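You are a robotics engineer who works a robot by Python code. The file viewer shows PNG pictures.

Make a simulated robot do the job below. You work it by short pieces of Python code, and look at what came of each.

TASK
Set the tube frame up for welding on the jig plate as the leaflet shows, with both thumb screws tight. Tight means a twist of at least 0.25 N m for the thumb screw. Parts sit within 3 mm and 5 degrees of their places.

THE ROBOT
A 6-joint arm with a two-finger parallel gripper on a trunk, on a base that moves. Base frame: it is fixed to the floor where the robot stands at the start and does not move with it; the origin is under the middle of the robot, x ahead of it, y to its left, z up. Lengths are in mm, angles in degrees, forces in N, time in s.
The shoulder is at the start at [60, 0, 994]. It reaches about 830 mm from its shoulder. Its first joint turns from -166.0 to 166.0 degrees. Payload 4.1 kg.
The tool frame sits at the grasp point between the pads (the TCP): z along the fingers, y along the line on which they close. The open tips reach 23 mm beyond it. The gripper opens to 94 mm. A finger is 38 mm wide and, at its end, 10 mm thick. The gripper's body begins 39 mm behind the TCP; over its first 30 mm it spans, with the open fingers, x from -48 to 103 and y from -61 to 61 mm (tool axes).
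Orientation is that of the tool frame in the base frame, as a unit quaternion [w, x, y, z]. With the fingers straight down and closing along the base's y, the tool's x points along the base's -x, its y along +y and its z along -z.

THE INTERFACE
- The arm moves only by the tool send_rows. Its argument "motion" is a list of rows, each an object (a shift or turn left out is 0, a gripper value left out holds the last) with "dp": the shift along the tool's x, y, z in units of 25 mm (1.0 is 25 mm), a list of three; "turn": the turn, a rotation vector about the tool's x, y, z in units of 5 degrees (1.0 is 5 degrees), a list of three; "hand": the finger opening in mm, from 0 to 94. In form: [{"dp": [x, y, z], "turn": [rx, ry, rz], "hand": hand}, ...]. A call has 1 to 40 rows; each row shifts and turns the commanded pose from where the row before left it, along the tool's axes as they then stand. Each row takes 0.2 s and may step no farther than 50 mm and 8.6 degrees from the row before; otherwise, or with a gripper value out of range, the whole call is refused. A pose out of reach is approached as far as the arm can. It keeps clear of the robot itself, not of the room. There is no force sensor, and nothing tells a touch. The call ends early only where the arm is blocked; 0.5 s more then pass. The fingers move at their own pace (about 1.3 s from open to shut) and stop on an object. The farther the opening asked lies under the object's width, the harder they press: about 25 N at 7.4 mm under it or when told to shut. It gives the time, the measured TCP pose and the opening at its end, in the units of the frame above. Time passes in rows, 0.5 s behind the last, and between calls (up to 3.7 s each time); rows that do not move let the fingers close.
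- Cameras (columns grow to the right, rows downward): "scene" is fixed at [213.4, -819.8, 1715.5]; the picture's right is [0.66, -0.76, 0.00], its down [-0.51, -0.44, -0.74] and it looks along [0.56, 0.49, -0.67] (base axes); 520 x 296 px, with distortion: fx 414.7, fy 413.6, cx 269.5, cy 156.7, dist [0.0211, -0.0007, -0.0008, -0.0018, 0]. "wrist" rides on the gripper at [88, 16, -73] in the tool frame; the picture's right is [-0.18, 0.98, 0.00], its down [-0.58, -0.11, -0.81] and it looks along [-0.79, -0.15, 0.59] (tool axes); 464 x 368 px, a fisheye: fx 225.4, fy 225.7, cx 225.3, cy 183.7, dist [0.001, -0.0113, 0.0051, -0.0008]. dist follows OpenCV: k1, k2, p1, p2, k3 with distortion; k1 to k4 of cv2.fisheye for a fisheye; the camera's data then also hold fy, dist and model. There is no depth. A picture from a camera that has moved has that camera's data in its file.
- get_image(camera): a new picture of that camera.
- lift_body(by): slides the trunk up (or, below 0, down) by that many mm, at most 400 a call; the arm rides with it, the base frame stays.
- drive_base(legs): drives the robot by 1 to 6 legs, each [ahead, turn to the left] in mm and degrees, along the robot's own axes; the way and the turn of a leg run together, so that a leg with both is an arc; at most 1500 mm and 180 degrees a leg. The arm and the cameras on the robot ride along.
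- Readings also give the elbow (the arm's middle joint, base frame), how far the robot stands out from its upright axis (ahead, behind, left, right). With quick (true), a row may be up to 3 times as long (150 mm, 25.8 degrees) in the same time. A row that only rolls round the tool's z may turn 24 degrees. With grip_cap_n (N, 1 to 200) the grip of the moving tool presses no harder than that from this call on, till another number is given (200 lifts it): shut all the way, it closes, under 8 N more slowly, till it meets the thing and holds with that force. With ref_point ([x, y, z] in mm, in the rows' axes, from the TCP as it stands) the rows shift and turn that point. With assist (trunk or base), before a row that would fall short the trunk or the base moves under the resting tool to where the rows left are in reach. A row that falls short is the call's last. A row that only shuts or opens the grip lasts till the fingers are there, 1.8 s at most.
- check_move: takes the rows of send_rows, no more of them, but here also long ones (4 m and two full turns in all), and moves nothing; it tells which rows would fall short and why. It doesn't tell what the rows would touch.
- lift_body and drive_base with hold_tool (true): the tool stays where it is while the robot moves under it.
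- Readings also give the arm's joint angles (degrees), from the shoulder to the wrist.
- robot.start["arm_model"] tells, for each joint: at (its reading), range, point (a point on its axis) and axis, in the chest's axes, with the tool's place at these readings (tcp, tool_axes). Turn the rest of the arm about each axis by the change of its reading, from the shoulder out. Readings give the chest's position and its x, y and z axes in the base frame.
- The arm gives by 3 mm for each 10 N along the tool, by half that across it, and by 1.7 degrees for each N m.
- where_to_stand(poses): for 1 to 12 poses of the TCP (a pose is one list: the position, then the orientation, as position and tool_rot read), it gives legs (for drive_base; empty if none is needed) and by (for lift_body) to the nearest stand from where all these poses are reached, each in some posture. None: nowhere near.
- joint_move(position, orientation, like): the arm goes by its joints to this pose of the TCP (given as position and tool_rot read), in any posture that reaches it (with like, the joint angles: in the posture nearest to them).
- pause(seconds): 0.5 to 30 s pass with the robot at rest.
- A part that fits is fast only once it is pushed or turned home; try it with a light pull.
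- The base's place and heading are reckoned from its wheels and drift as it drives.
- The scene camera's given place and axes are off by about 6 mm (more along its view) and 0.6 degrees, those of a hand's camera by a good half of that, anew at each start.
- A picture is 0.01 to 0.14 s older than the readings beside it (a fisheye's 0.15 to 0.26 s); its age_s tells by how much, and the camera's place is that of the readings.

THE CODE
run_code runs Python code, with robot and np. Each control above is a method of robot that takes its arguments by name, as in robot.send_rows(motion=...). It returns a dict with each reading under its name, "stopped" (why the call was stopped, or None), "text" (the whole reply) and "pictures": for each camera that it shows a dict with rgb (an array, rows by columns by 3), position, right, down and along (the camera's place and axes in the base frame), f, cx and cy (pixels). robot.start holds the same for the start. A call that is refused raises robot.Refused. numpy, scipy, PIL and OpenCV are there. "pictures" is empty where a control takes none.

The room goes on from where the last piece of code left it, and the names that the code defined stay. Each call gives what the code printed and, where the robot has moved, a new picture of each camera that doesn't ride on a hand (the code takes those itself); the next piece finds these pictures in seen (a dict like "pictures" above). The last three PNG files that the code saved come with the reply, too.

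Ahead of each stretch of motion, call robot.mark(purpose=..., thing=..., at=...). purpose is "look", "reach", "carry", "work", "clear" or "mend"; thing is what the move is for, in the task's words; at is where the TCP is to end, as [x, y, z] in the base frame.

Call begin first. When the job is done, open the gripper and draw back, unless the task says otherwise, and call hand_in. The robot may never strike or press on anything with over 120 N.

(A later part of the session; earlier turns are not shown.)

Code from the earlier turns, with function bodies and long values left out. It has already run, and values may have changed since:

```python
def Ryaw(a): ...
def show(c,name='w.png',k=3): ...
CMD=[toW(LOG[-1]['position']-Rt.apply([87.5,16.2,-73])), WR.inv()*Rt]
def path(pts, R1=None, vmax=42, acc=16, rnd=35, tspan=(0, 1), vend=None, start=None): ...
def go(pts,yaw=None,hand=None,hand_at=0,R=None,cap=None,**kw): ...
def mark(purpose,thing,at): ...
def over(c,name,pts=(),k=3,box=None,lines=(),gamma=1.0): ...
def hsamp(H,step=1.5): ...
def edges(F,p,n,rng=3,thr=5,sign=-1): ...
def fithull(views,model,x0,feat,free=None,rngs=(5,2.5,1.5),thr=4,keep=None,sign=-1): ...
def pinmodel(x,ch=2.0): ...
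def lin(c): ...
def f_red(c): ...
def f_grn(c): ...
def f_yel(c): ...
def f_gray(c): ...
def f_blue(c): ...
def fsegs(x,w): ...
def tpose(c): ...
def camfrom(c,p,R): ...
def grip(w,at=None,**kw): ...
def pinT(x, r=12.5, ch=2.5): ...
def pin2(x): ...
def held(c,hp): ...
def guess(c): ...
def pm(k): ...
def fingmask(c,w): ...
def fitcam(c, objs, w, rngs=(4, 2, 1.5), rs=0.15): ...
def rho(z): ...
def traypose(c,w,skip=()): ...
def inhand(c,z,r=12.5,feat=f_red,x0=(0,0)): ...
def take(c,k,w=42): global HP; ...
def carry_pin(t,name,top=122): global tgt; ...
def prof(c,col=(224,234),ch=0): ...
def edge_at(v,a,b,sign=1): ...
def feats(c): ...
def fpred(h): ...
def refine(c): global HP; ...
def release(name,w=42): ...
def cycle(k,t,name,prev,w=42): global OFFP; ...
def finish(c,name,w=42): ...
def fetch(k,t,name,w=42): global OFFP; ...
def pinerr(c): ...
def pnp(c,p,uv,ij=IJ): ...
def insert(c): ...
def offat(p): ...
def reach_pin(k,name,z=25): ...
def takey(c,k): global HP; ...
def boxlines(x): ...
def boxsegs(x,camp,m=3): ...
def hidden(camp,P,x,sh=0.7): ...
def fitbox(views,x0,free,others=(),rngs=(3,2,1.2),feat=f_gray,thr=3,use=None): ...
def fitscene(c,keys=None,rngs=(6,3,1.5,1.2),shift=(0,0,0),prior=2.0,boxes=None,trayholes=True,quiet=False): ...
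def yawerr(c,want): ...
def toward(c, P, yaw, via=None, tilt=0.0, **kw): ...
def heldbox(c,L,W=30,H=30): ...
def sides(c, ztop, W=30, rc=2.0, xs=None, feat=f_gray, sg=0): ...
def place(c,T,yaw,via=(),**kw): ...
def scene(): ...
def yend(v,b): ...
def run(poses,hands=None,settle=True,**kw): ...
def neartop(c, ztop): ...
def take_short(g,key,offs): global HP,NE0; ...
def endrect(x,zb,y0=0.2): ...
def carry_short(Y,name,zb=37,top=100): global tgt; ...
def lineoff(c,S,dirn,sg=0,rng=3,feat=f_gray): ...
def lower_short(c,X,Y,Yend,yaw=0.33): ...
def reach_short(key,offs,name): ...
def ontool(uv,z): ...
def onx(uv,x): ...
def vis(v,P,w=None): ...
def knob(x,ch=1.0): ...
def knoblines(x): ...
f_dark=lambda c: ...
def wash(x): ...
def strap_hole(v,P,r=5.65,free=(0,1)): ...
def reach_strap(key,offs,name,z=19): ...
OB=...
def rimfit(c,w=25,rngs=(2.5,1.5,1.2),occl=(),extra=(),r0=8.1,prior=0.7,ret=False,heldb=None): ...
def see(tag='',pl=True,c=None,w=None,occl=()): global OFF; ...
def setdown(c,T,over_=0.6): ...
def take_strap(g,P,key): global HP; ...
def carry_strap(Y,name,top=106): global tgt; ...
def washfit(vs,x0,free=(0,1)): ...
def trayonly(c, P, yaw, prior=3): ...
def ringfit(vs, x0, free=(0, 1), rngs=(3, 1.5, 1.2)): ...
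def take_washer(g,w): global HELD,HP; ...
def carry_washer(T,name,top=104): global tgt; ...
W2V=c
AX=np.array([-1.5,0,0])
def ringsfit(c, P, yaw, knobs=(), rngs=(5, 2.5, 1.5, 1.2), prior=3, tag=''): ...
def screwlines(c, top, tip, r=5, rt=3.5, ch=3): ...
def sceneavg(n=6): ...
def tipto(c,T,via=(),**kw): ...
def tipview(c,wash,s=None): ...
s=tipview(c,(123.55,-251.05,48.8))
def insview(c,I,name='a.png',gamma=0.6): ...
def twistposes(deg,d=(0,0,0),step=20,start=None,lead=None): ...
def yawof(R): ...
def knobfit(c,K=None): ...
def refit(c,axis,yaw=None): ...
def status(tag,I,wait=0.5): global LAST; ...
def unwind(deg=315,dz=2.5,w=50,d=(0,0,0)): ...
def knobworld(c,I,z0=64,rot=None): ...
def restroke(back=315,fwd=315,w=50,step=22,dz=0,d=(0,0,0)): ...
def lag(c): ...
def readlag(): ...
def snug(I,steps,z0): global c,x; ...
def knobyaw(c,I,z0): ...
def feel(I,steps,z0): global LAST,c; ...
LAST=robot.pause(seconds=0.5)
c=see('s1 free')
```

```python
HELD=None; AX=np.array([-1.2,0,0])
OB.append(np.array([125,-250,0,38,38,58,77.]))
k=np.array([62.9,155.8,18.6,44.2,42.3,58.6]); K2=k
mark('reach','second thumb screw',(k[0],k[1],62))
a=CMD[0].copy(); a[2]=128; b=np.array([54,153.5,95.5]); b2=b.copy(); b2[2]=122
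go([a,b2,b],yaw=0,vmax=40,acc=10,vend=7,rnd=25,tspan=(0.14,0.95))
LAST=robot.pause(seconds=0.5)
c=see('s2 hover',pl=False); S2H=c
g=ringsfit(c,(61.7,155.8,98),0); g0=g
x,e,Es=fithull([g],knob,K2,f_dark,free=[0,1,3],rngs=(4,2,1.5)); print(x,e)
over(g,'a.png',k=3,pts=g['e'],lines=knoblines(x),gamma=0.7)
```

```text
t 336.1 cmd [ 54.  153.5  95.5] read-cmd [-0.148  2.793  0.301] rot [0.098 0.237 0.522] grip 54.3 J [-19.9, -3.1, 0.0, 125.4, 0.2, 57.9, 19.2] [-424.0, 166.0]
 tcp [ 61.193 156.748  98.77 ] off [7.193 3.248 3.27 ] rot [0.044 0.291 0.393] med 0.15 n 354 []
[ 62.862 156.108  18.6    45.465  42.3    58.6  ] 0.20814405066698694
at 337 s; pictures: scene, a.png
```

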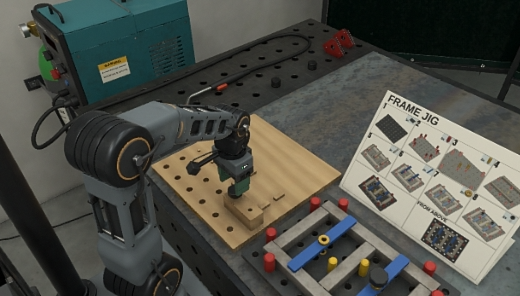

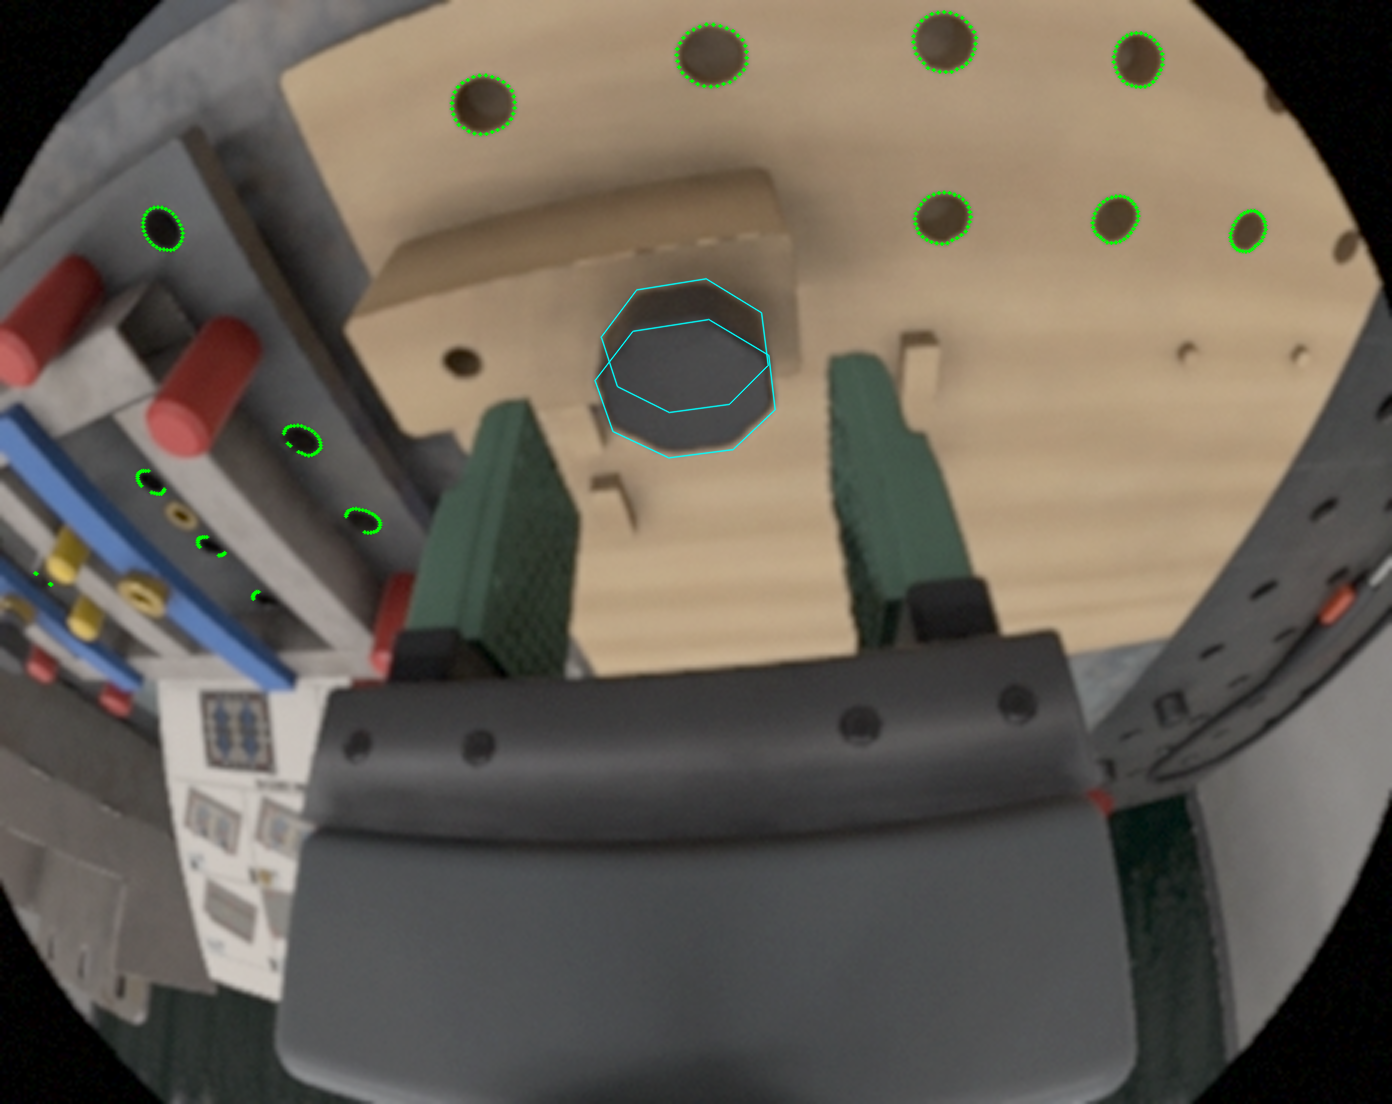

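```python
K2=np.array([62.9,156.0,18.6,0.3,42.3,58.6])
P=np.array([61.8,156.0,62.0])
toward(g,P,0.3,vmax=13,acc=7,vend=4)
c=see('s2 low',pl=False); g=ringsfit(c,P,0.3); g1=g
x,e,Es=fithull([g0,g1],knob,K2,f_dark,free=[0,1,3],rngs=(4,2,1.5)); print(x,e)
p,R=tpose(g); print('knob in tool',R.inv().apply(np.array([x[0],x[1],x[4]])-p))
over(g,'a.png',k=2,pts=g['e'],lines=knoblines(x),gamma=0.7)
```

```text
t 338.0 cmd [ 54.607 152.752  58.73 ] read-cmd [-0.515  3.272 -0.229] rot [0.098 0.237 0.501] grip 54.3 J [-19.7, 0.5, 0.0, 128.5, 0.2, 51.1, 19.1] [-424.0, 166.0]
 tcp [ 61.392 155.832  61.128] off [6.784 3.08  2.399] rot [-0.016  0.261  0.497] med 0.14 n 259 []
[ 62.846 156.165  18.6     0.382  42.3    58.6  ] 0.2243925339467996
knob in tool [-1.543  0.327 18.822]
at 338 s; pictures: scene, a.png
```

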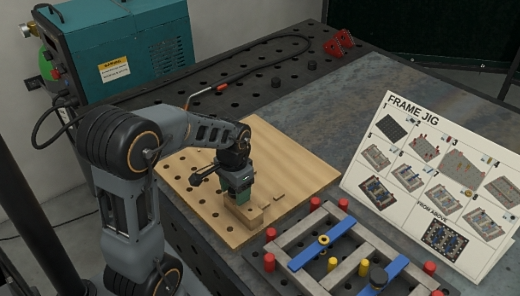

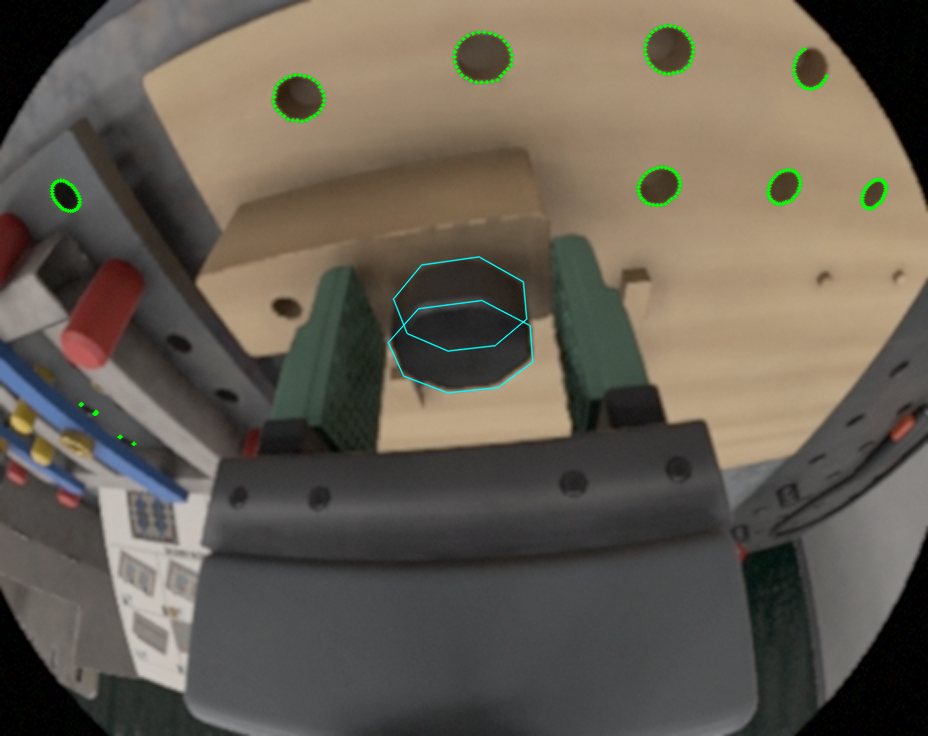

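```python
grip(0)
c=see('s2 grip',pl=False); g=ringsfit(c,(61.5,156,61),0.3)
x,e,Es=fithull([g],knob,K2,f_dark,free=[0,1],rngs=(3,2,1.5),keep=lambda c,e,n:np.abs(n[:,1])>0.5); print(x,e)
p,R=tpose(g); KT=R.inv().apply(np.array([x[0],x[1],x[4]])-p); print('knob in tool',KT)
over(g,'a.png',k=5,box=(140,60,330,260),pts=Es[0],lines=knoblines(x),gamma=0.6)
```

```text
t 339.2 cmd [ 54.607 152.752  58.73 ] read-cmd [-0.543  3.47  -0.129] rot [0.098 0.237 0.501] grip 38.6 J [-19.7, 0.6, 0.0, 128.5, 0.2, 51.1, 19.2] [-424.0, 166.0]
 tcp [ 61.856 156.331  61.503] off [7.248 3.579 2.773] rot [-0.011  0.294  0.494] med 0.14 n 263 []
[ 62.7   156.231  18.6     0.3    42.3    58.6  ] 0.21266788853592306
knob in tool [-0.942 -0.104 19.199]
at 339 s; pictures: scene, a.png
```

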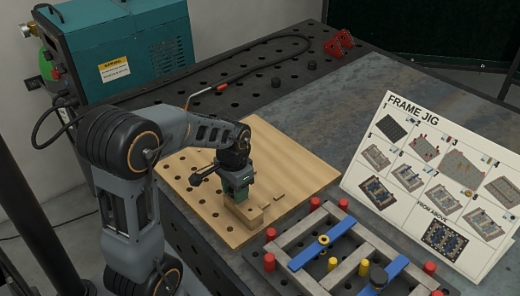

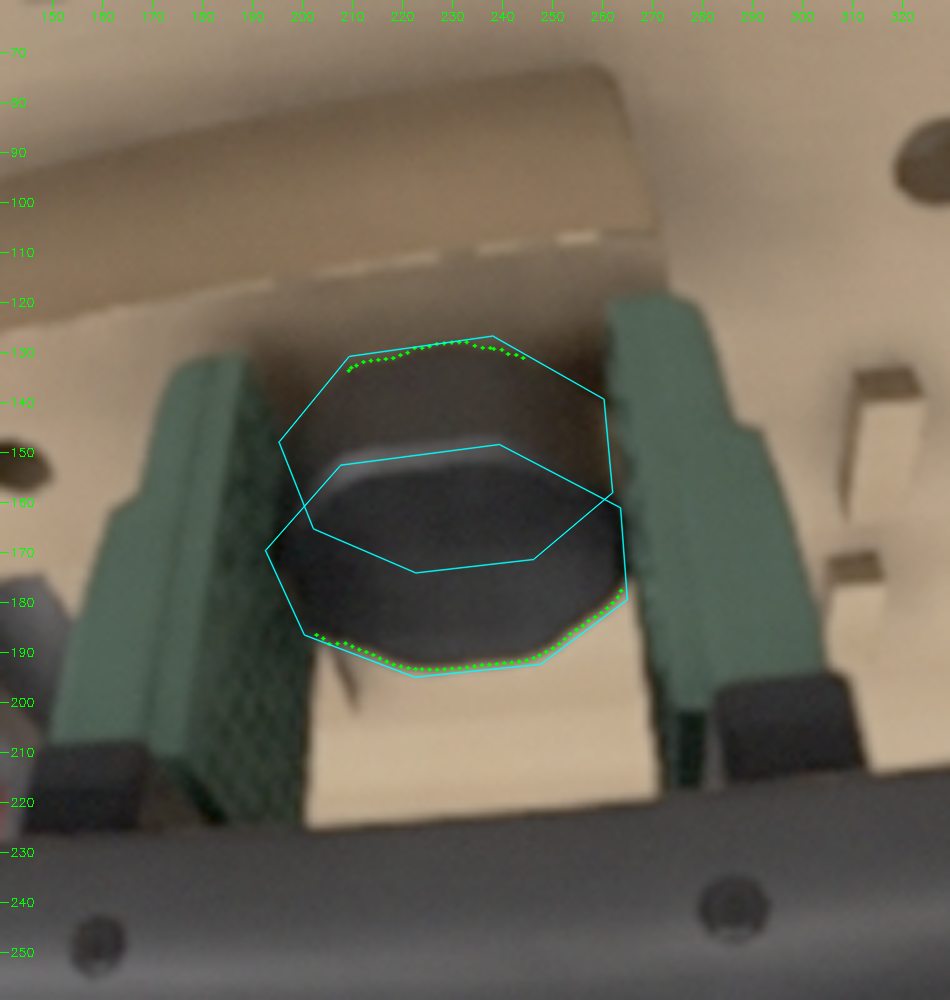

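```python
HELD=np.array([KT[0],0,0,40,40,KT[2]-17,KT[2]]); HP=np.array([-0.9,-0.3,87.9])
mark('carry','second thumb screw',(124,-100,85))
a=CMD[0].copy(); a[2]=164; hov=np.array([114.2,-101.8,146.]); b=hov.copy(); b[2]=164
ps=path([a,b,hov],None,vmax=32,acc=9,vend=6,rnd=25); n=len(ps); y0=yawof(CMD[1])
t=np.clip((np.arange(1,n+1)-3)/(n-4),0,1); gq=0.6*t+0.4*(3*t*t-2*t**3)
ps=[(p,Ryaw(y0+(144-y0)*q)) for (p,_),q in zip(ps,gq)]
print(n,np.diff(gq).max()*144,[np.round(p[0],0) for p in ps[:7]])
run(ps); LAST=robot.pause(seconds=0.5)
c=see('s2 hover'); H2=c; print('tip',held(c,HP))
x=ringfit([W2V,c],[123.5,-100,48.8,12.6,5.8],free=(0,1,2)); print(x, ringfit([c],[123.5,-100,48.8,12.6,5.8]))
s=tipview(c,x[0][:3]); print(ringfit([s],[123.5,-100,48.8,12.6,5.8],rngs=(1.5,1.2,1.0))); show(c,'b.png',2)
```

```text
16 14.333333333333341 [array([ 55., 153.,  67.]), array([ 55., 153.,  84.]), array([ 55., 153., 109.]), array([ 55., 153., 138.]), array([ 58., 140., 162.]), array([ 64., 111., 164.]), array([ 71.,  82., 164.])]
Traceback (most recent call last):
  File "code144", line 8, in <module>
    run(ps); LAST=robot.pause(seconds=0.5)
    ~~~^^^^
  File "code59", line 13, in run
    _run(poses,hands,**kw)
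    ~~~~^^^^^^^^^^^^^^^^^^
  File "code11", line 51, in run
    LAST=robot.send_rows(motion=rows[k:k+40],**kw)
Refused: row 5 steps farther than a row can; nothing moved
at 339 s; pictures: scene
```

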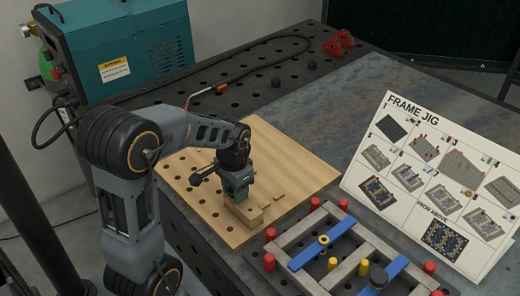

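```python
ps=path([a,b,hov],Ryaw(144),vmax=32,acc=9,vend=7,rnd=25,tspan=(0.1,1.0))
print(len(ps),[np.round(p[0],0) for p in ps[:9]])
run(ps); LAST=robot.pause(seconds=0.5)
c=see('s2 hover'); H2=c; print('tip',held(c,HP))
x=ringfit([W2V,c],[123.5,-100,48.8,12.6,5.8],free=(0,1,2)); print(x, ringfit([c],[123.5,-100,48.8,12.6,5.8]))
s=tipview(c,x[0][:3]); print(ringfit([s],[123.5,-100,48.8,12.6,5.8],rngs=(1.5,1.2,1.0))); show(c,'b.png',2)
```

```text
20 [array([ 55., 153.,  65.]), array([ 55., 153.,  77.]), array([ 55., 153.,  96.]), array([ 55., 153., 118.]), array([ 55., 153., 140.]), array([ 56., 145., 159.]), array([ 61., 125., 164.]), array([ 66., 103., 164.]), array([ 71.,  82., 164.])]
t 343.8 cmd [ 114.2 -101.8  146. ] read-cmd [ 2.289  2.867 -0.099] rot [0.25  0.056 0.401] grip 38.6 J [21.6, 6.1, 0.0, 105.8, 0.2, 68.4, -166.2] [-424.0, 166.0]
s2 hover  rim tcp [ 125.79  -100.845  147.88 ] off [11.59   0.955  1.88 ] rot [ 0.253 -0.009  0.258] bias 0.28 med 0.07 n 178
tip [125.247 -99.687  59.984]
(array([ 123.62 , -100.024,   48.785,   12.6  ,    5.8  ]), np.float64(0.29), 181) (array([123.654, -99.965,  48.8  ,  12.6  ,   5.8  ]), np.float64(0.2), 85)
(array([ 123.446, -100.034,   48.8  ,   12.6  ,    5.8  ]), np.float64(0.12), 96)
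at 344 s; pictures: scene, a.png, b.png
```

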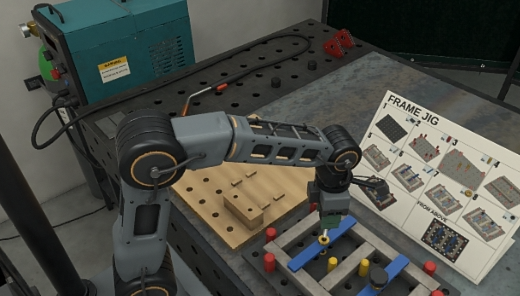

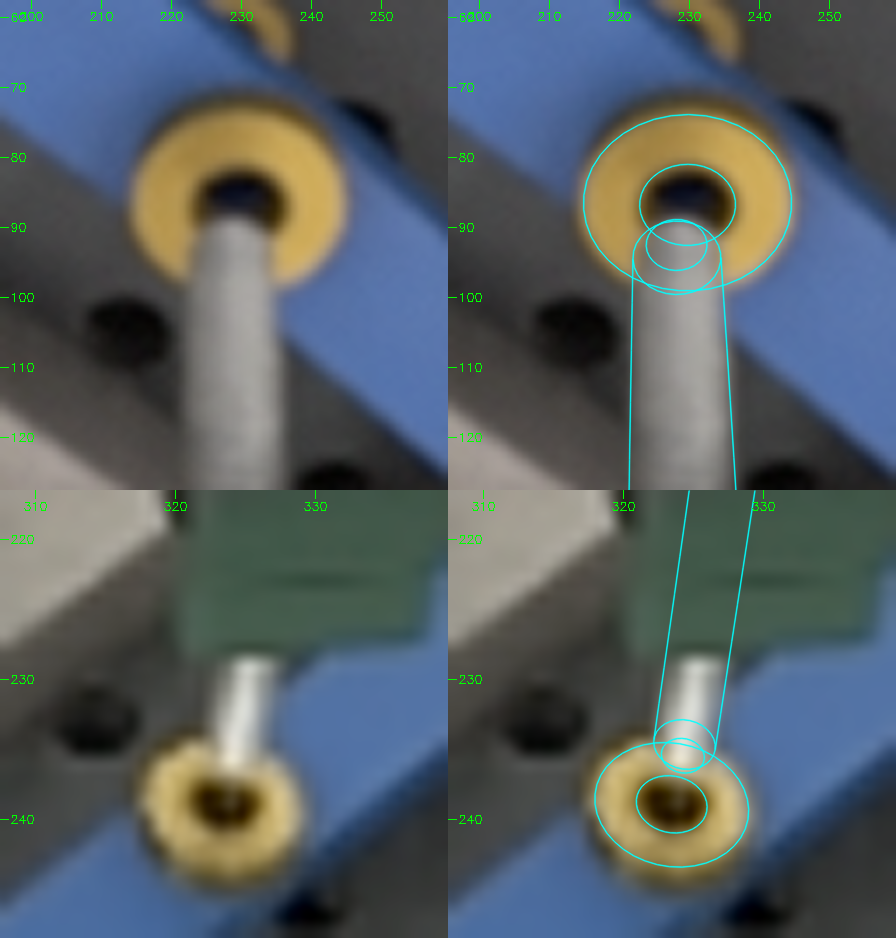

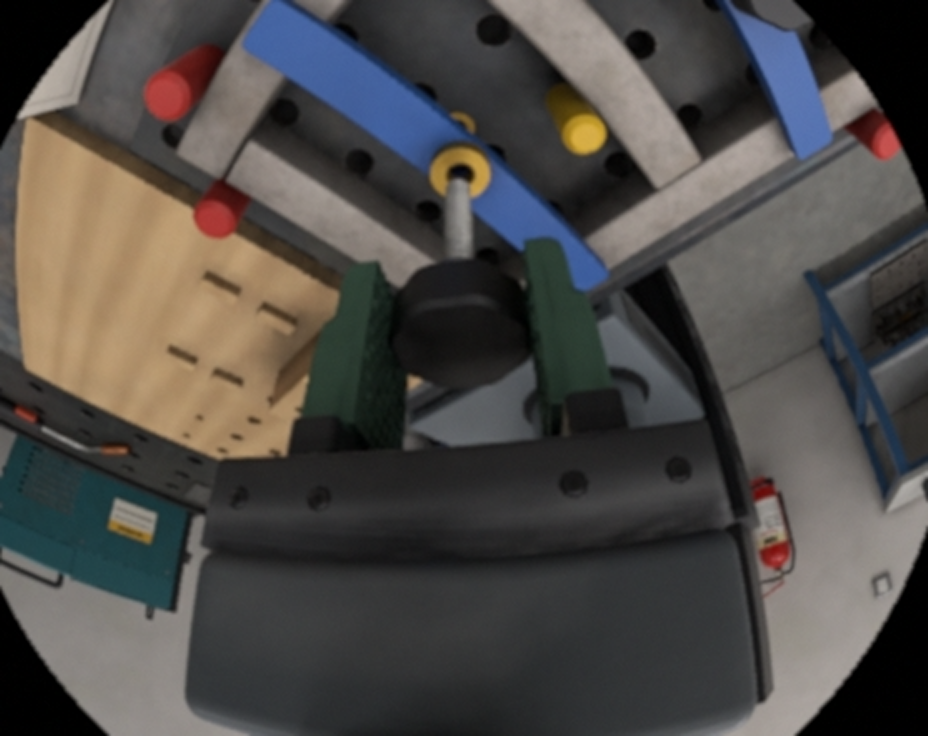

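```python
tipto(c,(124.0,-99.8,44),via=[(124.0,-99.8,53)],vmax=5,acc=4,vend=3,rnd=3)
c=see('s2 in'); print('tip',held(c,HP), ringfit([c],[123.6,-100,48.8,12.6,5.8])); s=tipview(c,(123.6,-100,48.8))
```

```text
t 345.4 cmd [ 112.953 -101.913  130.016] read-cmd [ 2.362  2.712 -1.015] rot [0.278 0.167 0.295] grip 38.6 J [21.8, 6.7, 0.0, 107.8, 0.2, 65.7, -166.2] [-424.0, 166.0]
s2 in  rim tcp [ 124.44  -101.437  133.254] off [11.488  0.476  3.239] rot [0.314 0.049 0.259] bias 0.32 med 0.11 n 174
tip [ 123.809 -100.186   45.36 ] (array([ 123.664, -100.101,   48.8  ,   12.6  ,    5.8  ]), np.float64(0.44), 85)
at 345 s; pictures: scene, a.png
```

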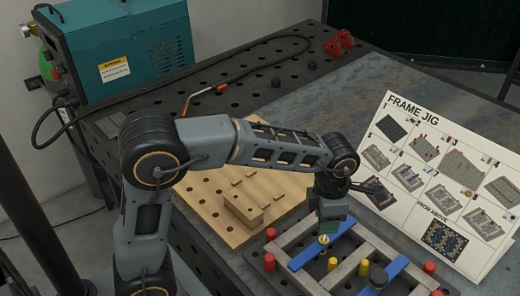

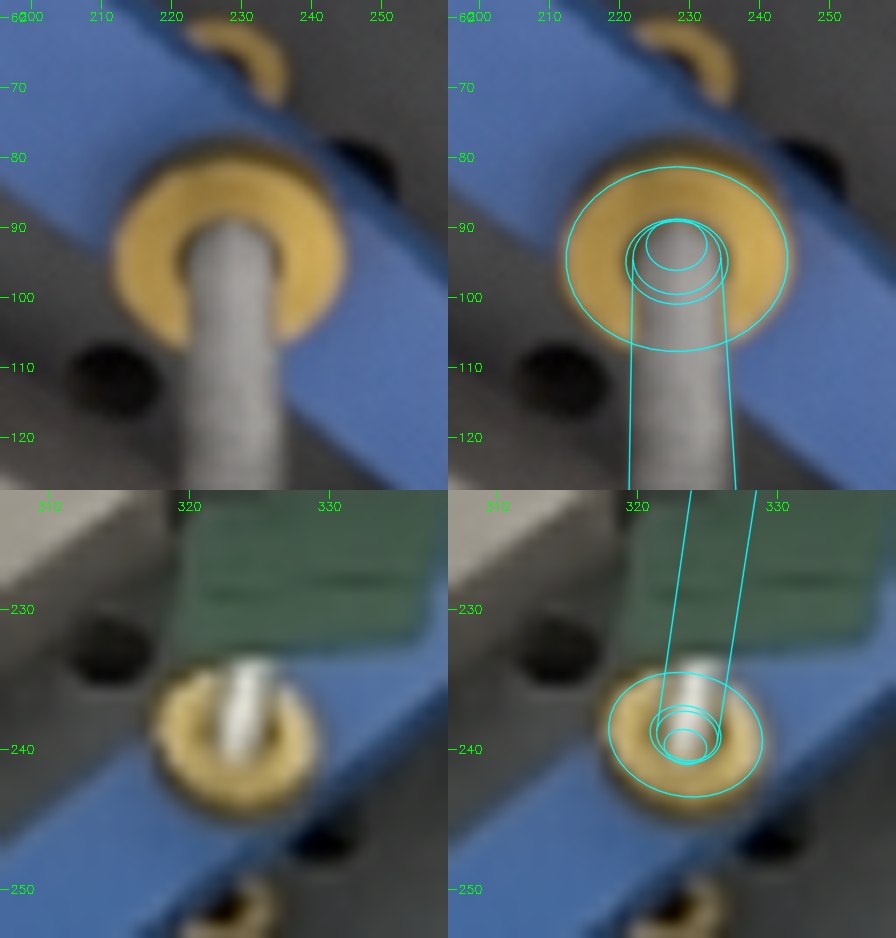

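```python
tipto(c,(124.8,-99.5,32),via=[(124.7,-99.5,43)],vmax=5,acc=3,vend=4,rnd=2)
c=see('s2 strap'); t_=held(c,HP); print('tip',t_,knobfit(c))
assert t_[2]<35
tipto(c,(125.3,-99.9,4.5),vmax=9,acc=5,vend=3)
c=see('s2 near'); print('tip',held(c,HP),knobfit(c)); insview(c,(125,-100))
```

```text
t 346.8 cmd [ 113.944 -101.227  116.655] read-cmd [2.164 3.553 0.445] rot [0.278 0.167 0.295] grip 38.6 J [21.5, 7.6, 0.0, 109.1, 0.2, 63.5, -166.0] [-424.0, 166.0]
s2 strap  rim tcp [ 125.417 -100.18   118.643] off [11.473  1.047  1.988] rot [0.324 0.013 0.228] bias 0.33 med 0.1 n 173
tip [124.841 -98.914  30.749] (array([-0.643,  0.479, 19.199]), 0.33)
t 348.0 cmd [ 114.403 -102.213   90.406] read-cmd [ 2.947  2.19  -0.606] rot [0.389 0.139 0.295] grip 38.6 J [21.7, 9.7, 0.0, 111.3, 0.3, 59.1, -166.2] [-424.0, 166.0]
s2 near  rim tcp [ 125.9   -100.919   92.548] off [11.496  1.294  2.142] rot [ 0.307 -0.072  0.238] bias 0.37 med 0.14 n 143
tip [125.454 -99.679   4.653] (array([-0.864, -0.446, 19.199]), 0.4)
at 348 s; pictures: scene, a.png
```

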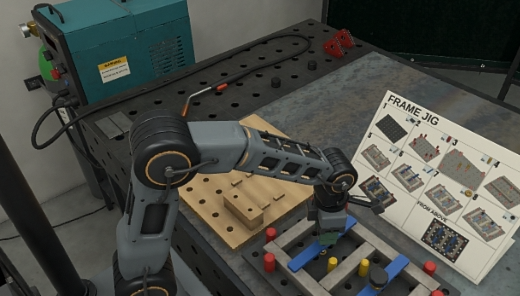

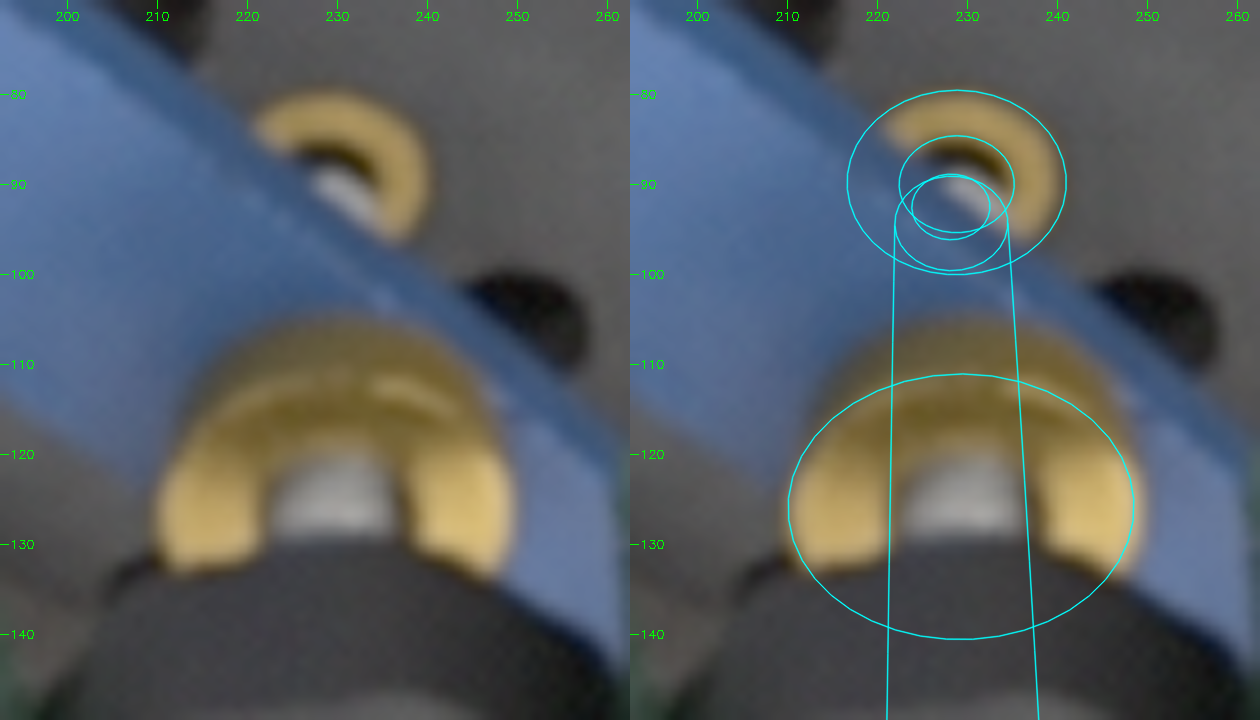

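```python
p0=CMD[0].copy()
run([(p0+[-0.3,-0.2,-2],CMD[1]),(p0+[-0.3,-0.2,-4.5],CMD[1]),(p0+[-0.3,-0.2,-6.7],CMD[1]),(p0+[-0.3,-0.2,-8.4],CMD[1])])
c=see('s2 mouth'); print('tip',held(c,HP),'knob',held(c,KT),'axis',held(c,AX),knobfit(c)); insview(c,(125,-100))
```

```text
t 349.1 cmd [ 114.103 -102.413   82.006] read-cmd [2.965 3.663 1.394] rot [0.389 0.139 0.295] grip 38.7 J [21.6, 10.2, 0.0, 111.9, 0.3, 58.2, -166.2] [-424.0, 166.0]
s2 mouth  rim tcp [ 125.663 -100.628   85.493] off [11.559  1.785  3.487] rot [ 0.335 -0.     0.257] bias 0.45 med 0.13 n 133
tip [125.106 -99.344  -2.401] knob [124.958 -99.881  66.299] axis [124.689 -99.927  85.497] (array([-1.065, -0.09 , 19.199]), 0.58)
at 349 s; pictures: scene, a.png
```

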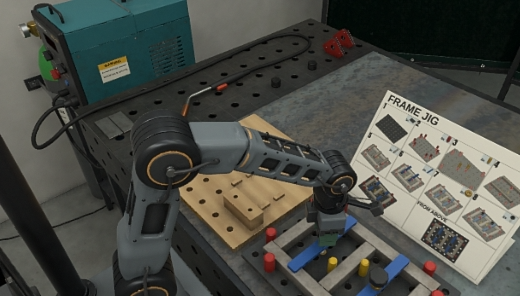

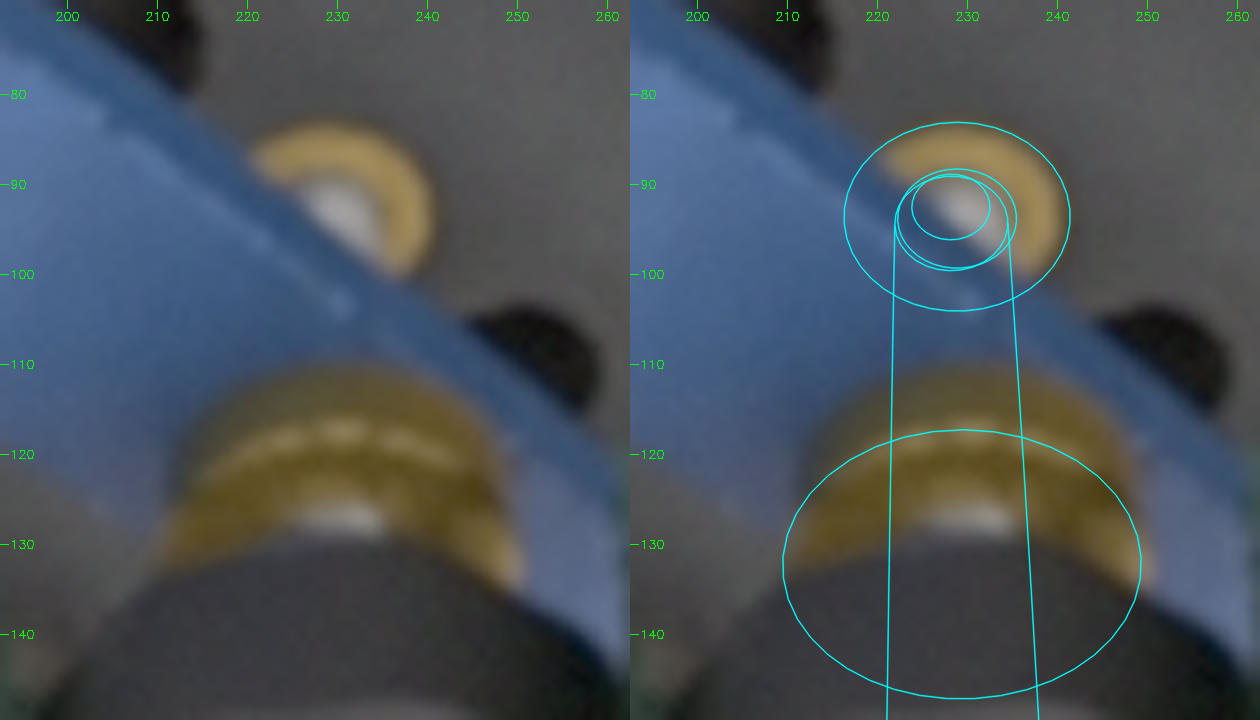

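```python
I2=(125,-100)
mark('work','second thumb screw',(125,-100,80))
run(twistposes(332,(0,0,-1.3),step=20,lead=(0.2,0,-2.0)))
c=status('s2 t1',I2); x=knobworld(c,I2,65)
```

```text
t 353.3 cmd [ 114.303 -102.413   78.706] read-cmd [2.213 2.575 2.894] rot [0.229 0.115 0.801] grip 38.6 J [21.7, 10.3, 0.0, 112.0, 0.2, 57.9, 165.3] [-424.0, 166.0]
s2 t1  rim tcp [ 126.169 -100.575   84.567] off [11.865  1.837  5.861] rot [0.479 0.015 0.638] bias 0.34 med 0.11 n 159
  axis [ 124.979 -100.422   84.569] knob [ 125.241 -100.191   65.371] knobfit (array([-0.802, -0.087, 19.199]), 0.41) yaw 172.64 cmd yaw 172.0 w 38.6 read-cmd [2.213 2.575 2.894] [21.7, 10.3, 0.0, 112.0, 0.2, 57.9, 165.4]
  knob z0 65.4 rot vs hand -0.5 res 0.18
at 354 s; pictures: scene, b.png, a.png
```

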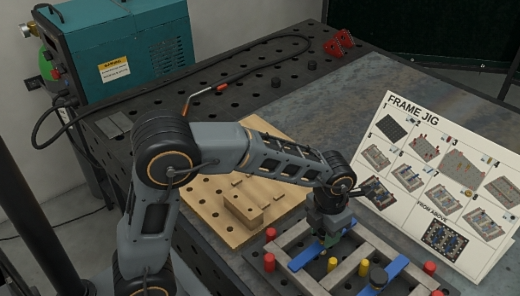

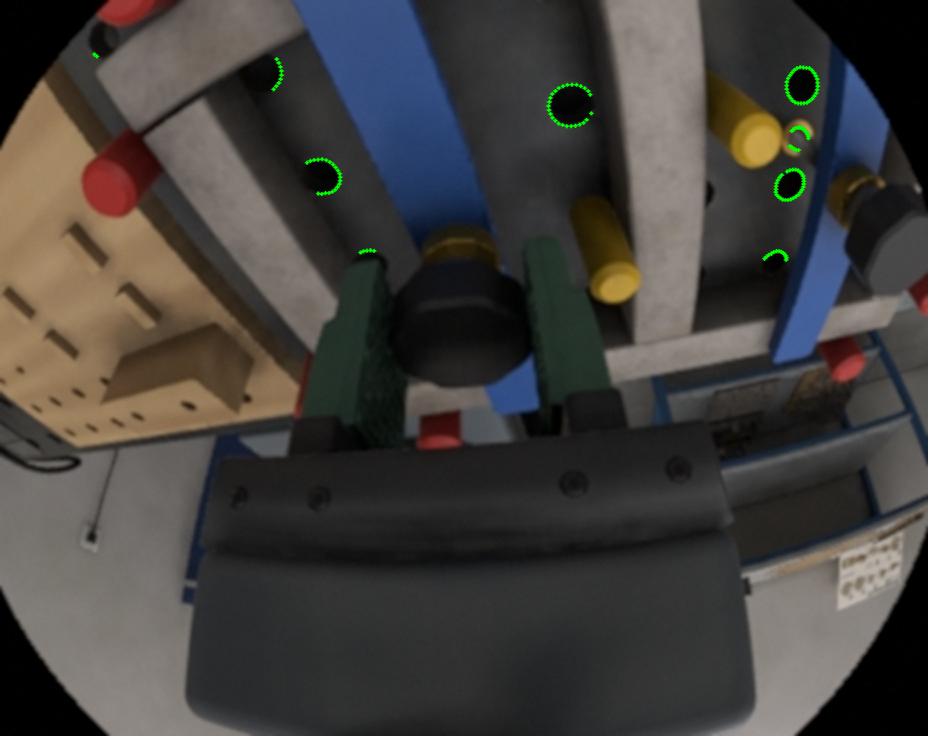

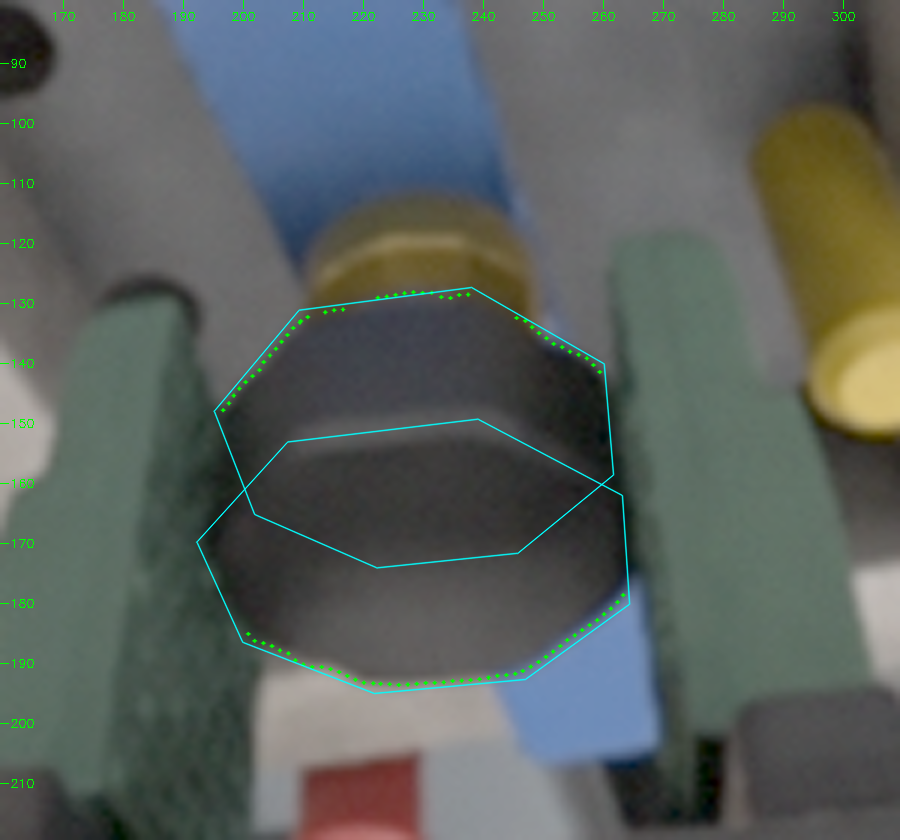

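```python
unwind(dz=3.5)
c=status('s2 open',I2); x=knobworld(c,I2,65.3)
```

```text
t 358.2 cmd [ 114.303 -102.413   82.206] read-cmd [ 2.892  2.772 -0.806] rot [-0.018  0.256  0.518] grip 49.3 J [21.4, 10.3, 0.0, 112.2, -0.2, 57.7, -149.0] [-424.0, 166.0]
s2 open  rim tcp [ 125.585 -101.303   83.282] off [11.281  1.11   1.076] rot [0.083 0.078 0.343] bias 0.5 med 0.13 n 118
  axis [ 124.857 -100.349   83.284] knob [ 125.069 -100.463   64.085] knobfit (array([-2.253, -0.481, 19.199]), 0.24) yaw 127.34 cmd yaw 127.0 w 49.3 read-cmd [ 2.793  2.758 -0.806] [21.5, 10.3, 0.0, 112.2, -0.2, 57.7, -148.9]
  knob z0 65.1 rot vs hand -2.6 res 0.33
at 359 s; pictures: scene, b.png, a.png
```

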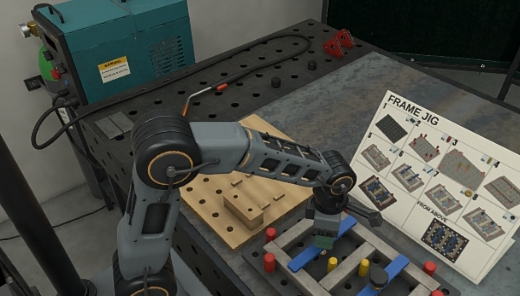

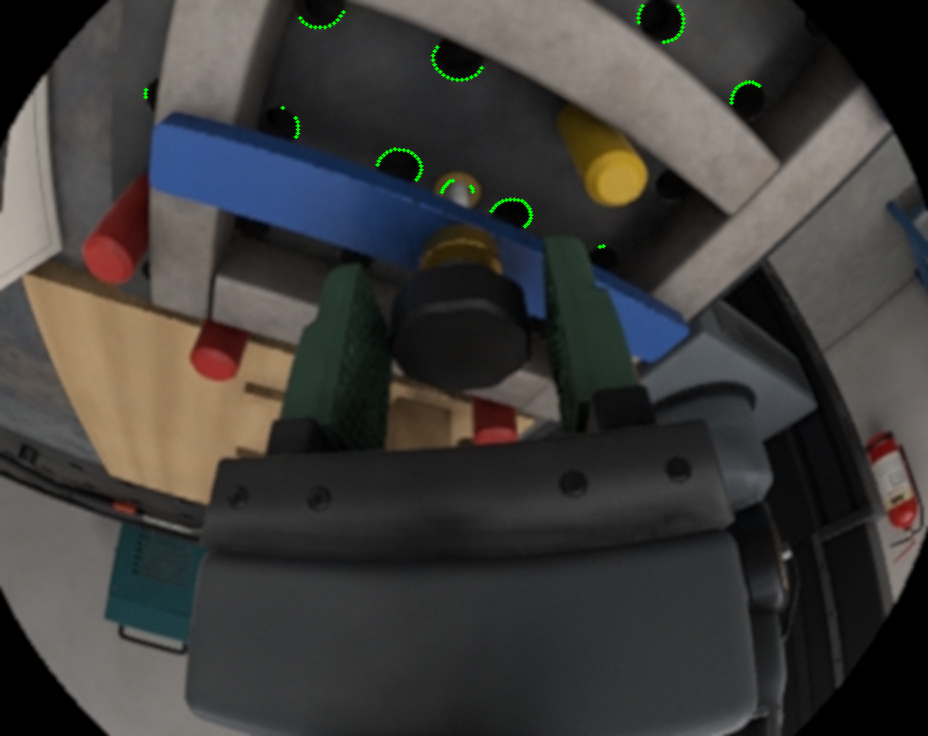

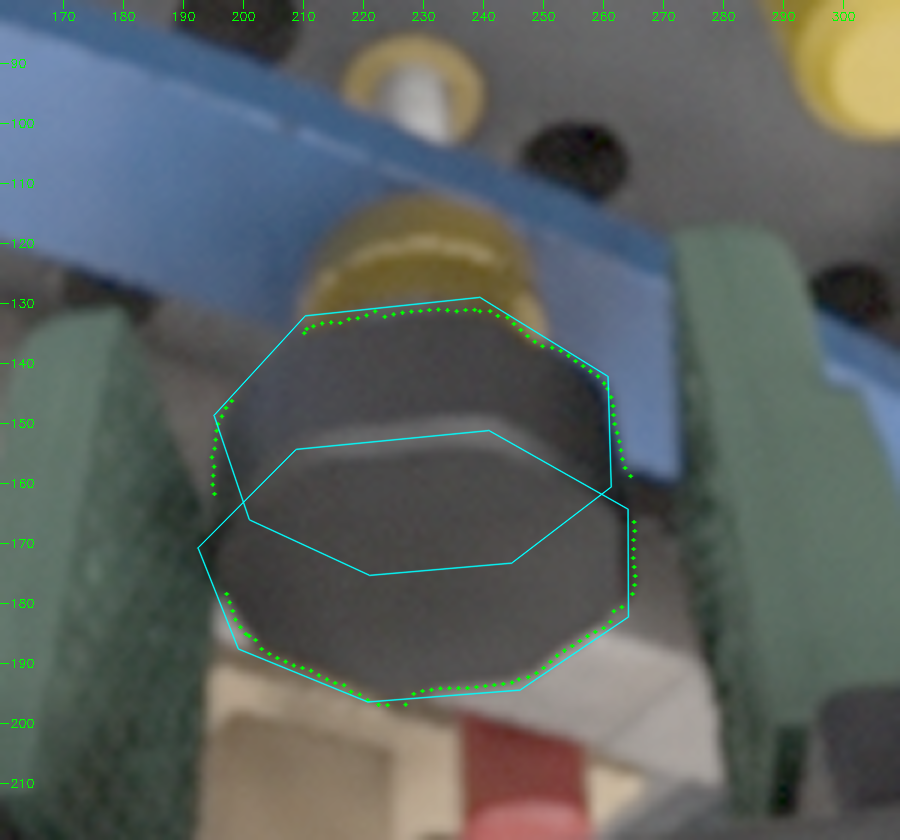

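```python
tw=twistposes(315,(0,0.3,-1.3),step=22)
run([(CMD[0].copy(),CMD[1])]+tw,[0]+[None]*len(tw),settle=False)
print('lag',readlag())
restroke()
c=status('s2 t3',I2); x=knobworld(c,I2,62.6); print(lag(c),readlag())
```

```text
t 362.9 cmd [ 114.303 -102.113   80.906] read-cmd [ 3.104  3.109 -0.706] rot [-0.115  0.114  0.461] grip 37.8 J [21.5, 10.3, 0.0, 112.4, -0.2, 57.3, 166.1] [-424.0, 166.0]
lag 0.46058903241015514
35
t 371.5 cmd [ 114.303 -102.113   79.594] read-cmd [ 3.542  2.161 -0.093] rot [0.114 0.115 0.574] grip 38.7 J [21.6, 10.5, 0.0, 112.3, 0.1, 57.3, 165.8] [-424.0, 166.0]
s2 t3  rim tcp [ 126.826 -100.656   81.441] off [12.523  1.457  1.847] rot [0.408 0.068 0.145] bias 0.34 med 0.09 n 152
  axis [ 125.638 -100.492   81.444] knob [ 125.884 -100.287   62.246] knobfit (array([-2.194, -0.066, 19.199]), 0.26) yaw 172.15 cmd yaw 172.0 w 38.7 read-cmd [ 3.542  2.161 -0.093] [21.6, 10.5, 0.0, 112.3, 0.1, 57.3, 165.9]
  knob z0 62.84 rot vs hand -1.2 res 0.23
0.14524231249970398 0.4608096151989969
at 372 s; pictures: scene, b.png, a.png
```

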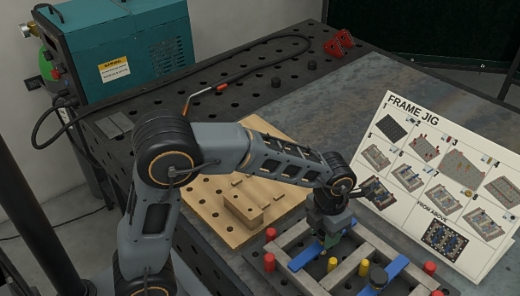

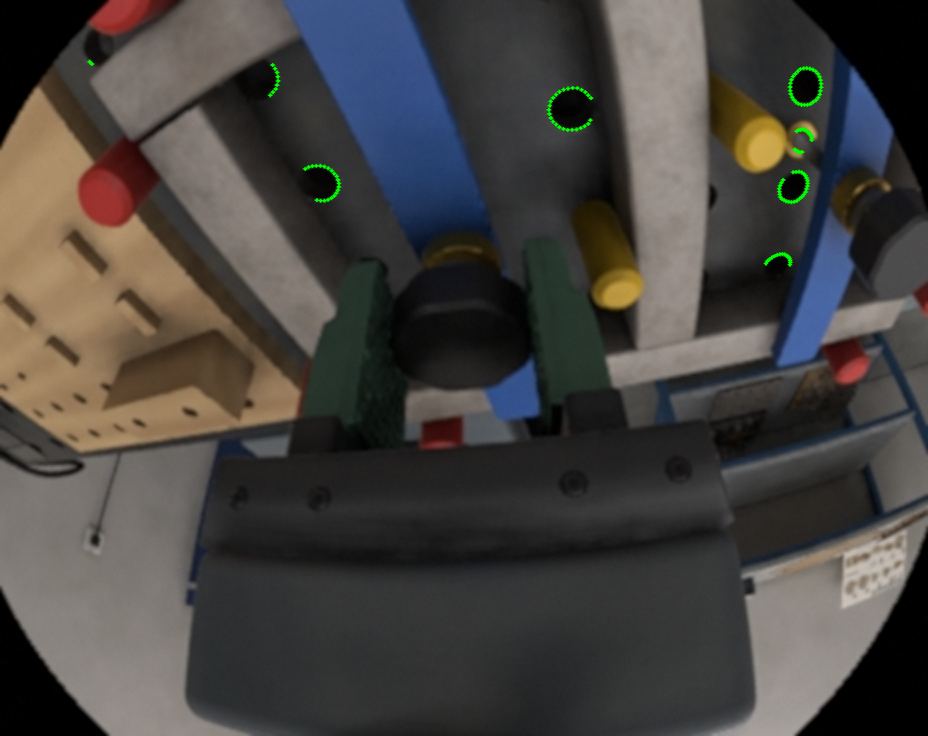

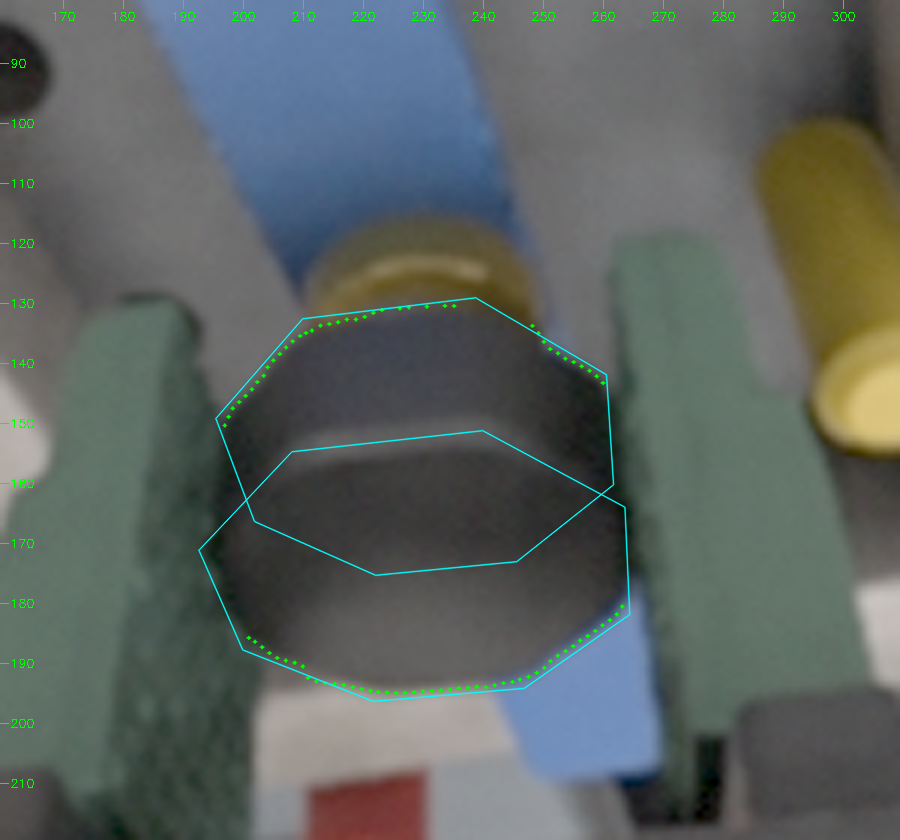

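```python
restroke(d=(-0.3,0,0))
c=status('s2 t4',I2); x=knobworld(c,I2,61.4); print(lag(c),readlag())
```

```text
35
t 380.4 cmd [ 114.003 -102.113   78.281] read-cmd [ 2.81   2.317 -2.381] rot [-0.229 -0.     0.347] grip 37.9 J [21.5, 10.5, 0.0, 112.7, -0.2, 56.8, 166.1] [-424.0, 166.0]
s2 t4  rim tcp [ 126.543 -100.739   79.643] off [12.539  1.374  1.362] rot [0.238 0.087 0.245] bias 0.34 med 0.12 n 144
  axis [ 125.354 -100.577   79.646] knob [ 125.594 -100.429   60.447] knobfit (array([-2.672, -0.445, 19.199]), 0.15) yaw 172.25 cmd yaw 172.0 w 37.9 read-cmd [ 2.81   2.317 -2.381] [21.5, 10.5, 0.0, 112.6, -0.2, 56.8, 166.0]
  knob z0 61.62 rot vs hand -1.0 res 0.23
0.24505408205990875 0.4607610290467221
at 381 s; pictures: scene, b.png, a.png
```

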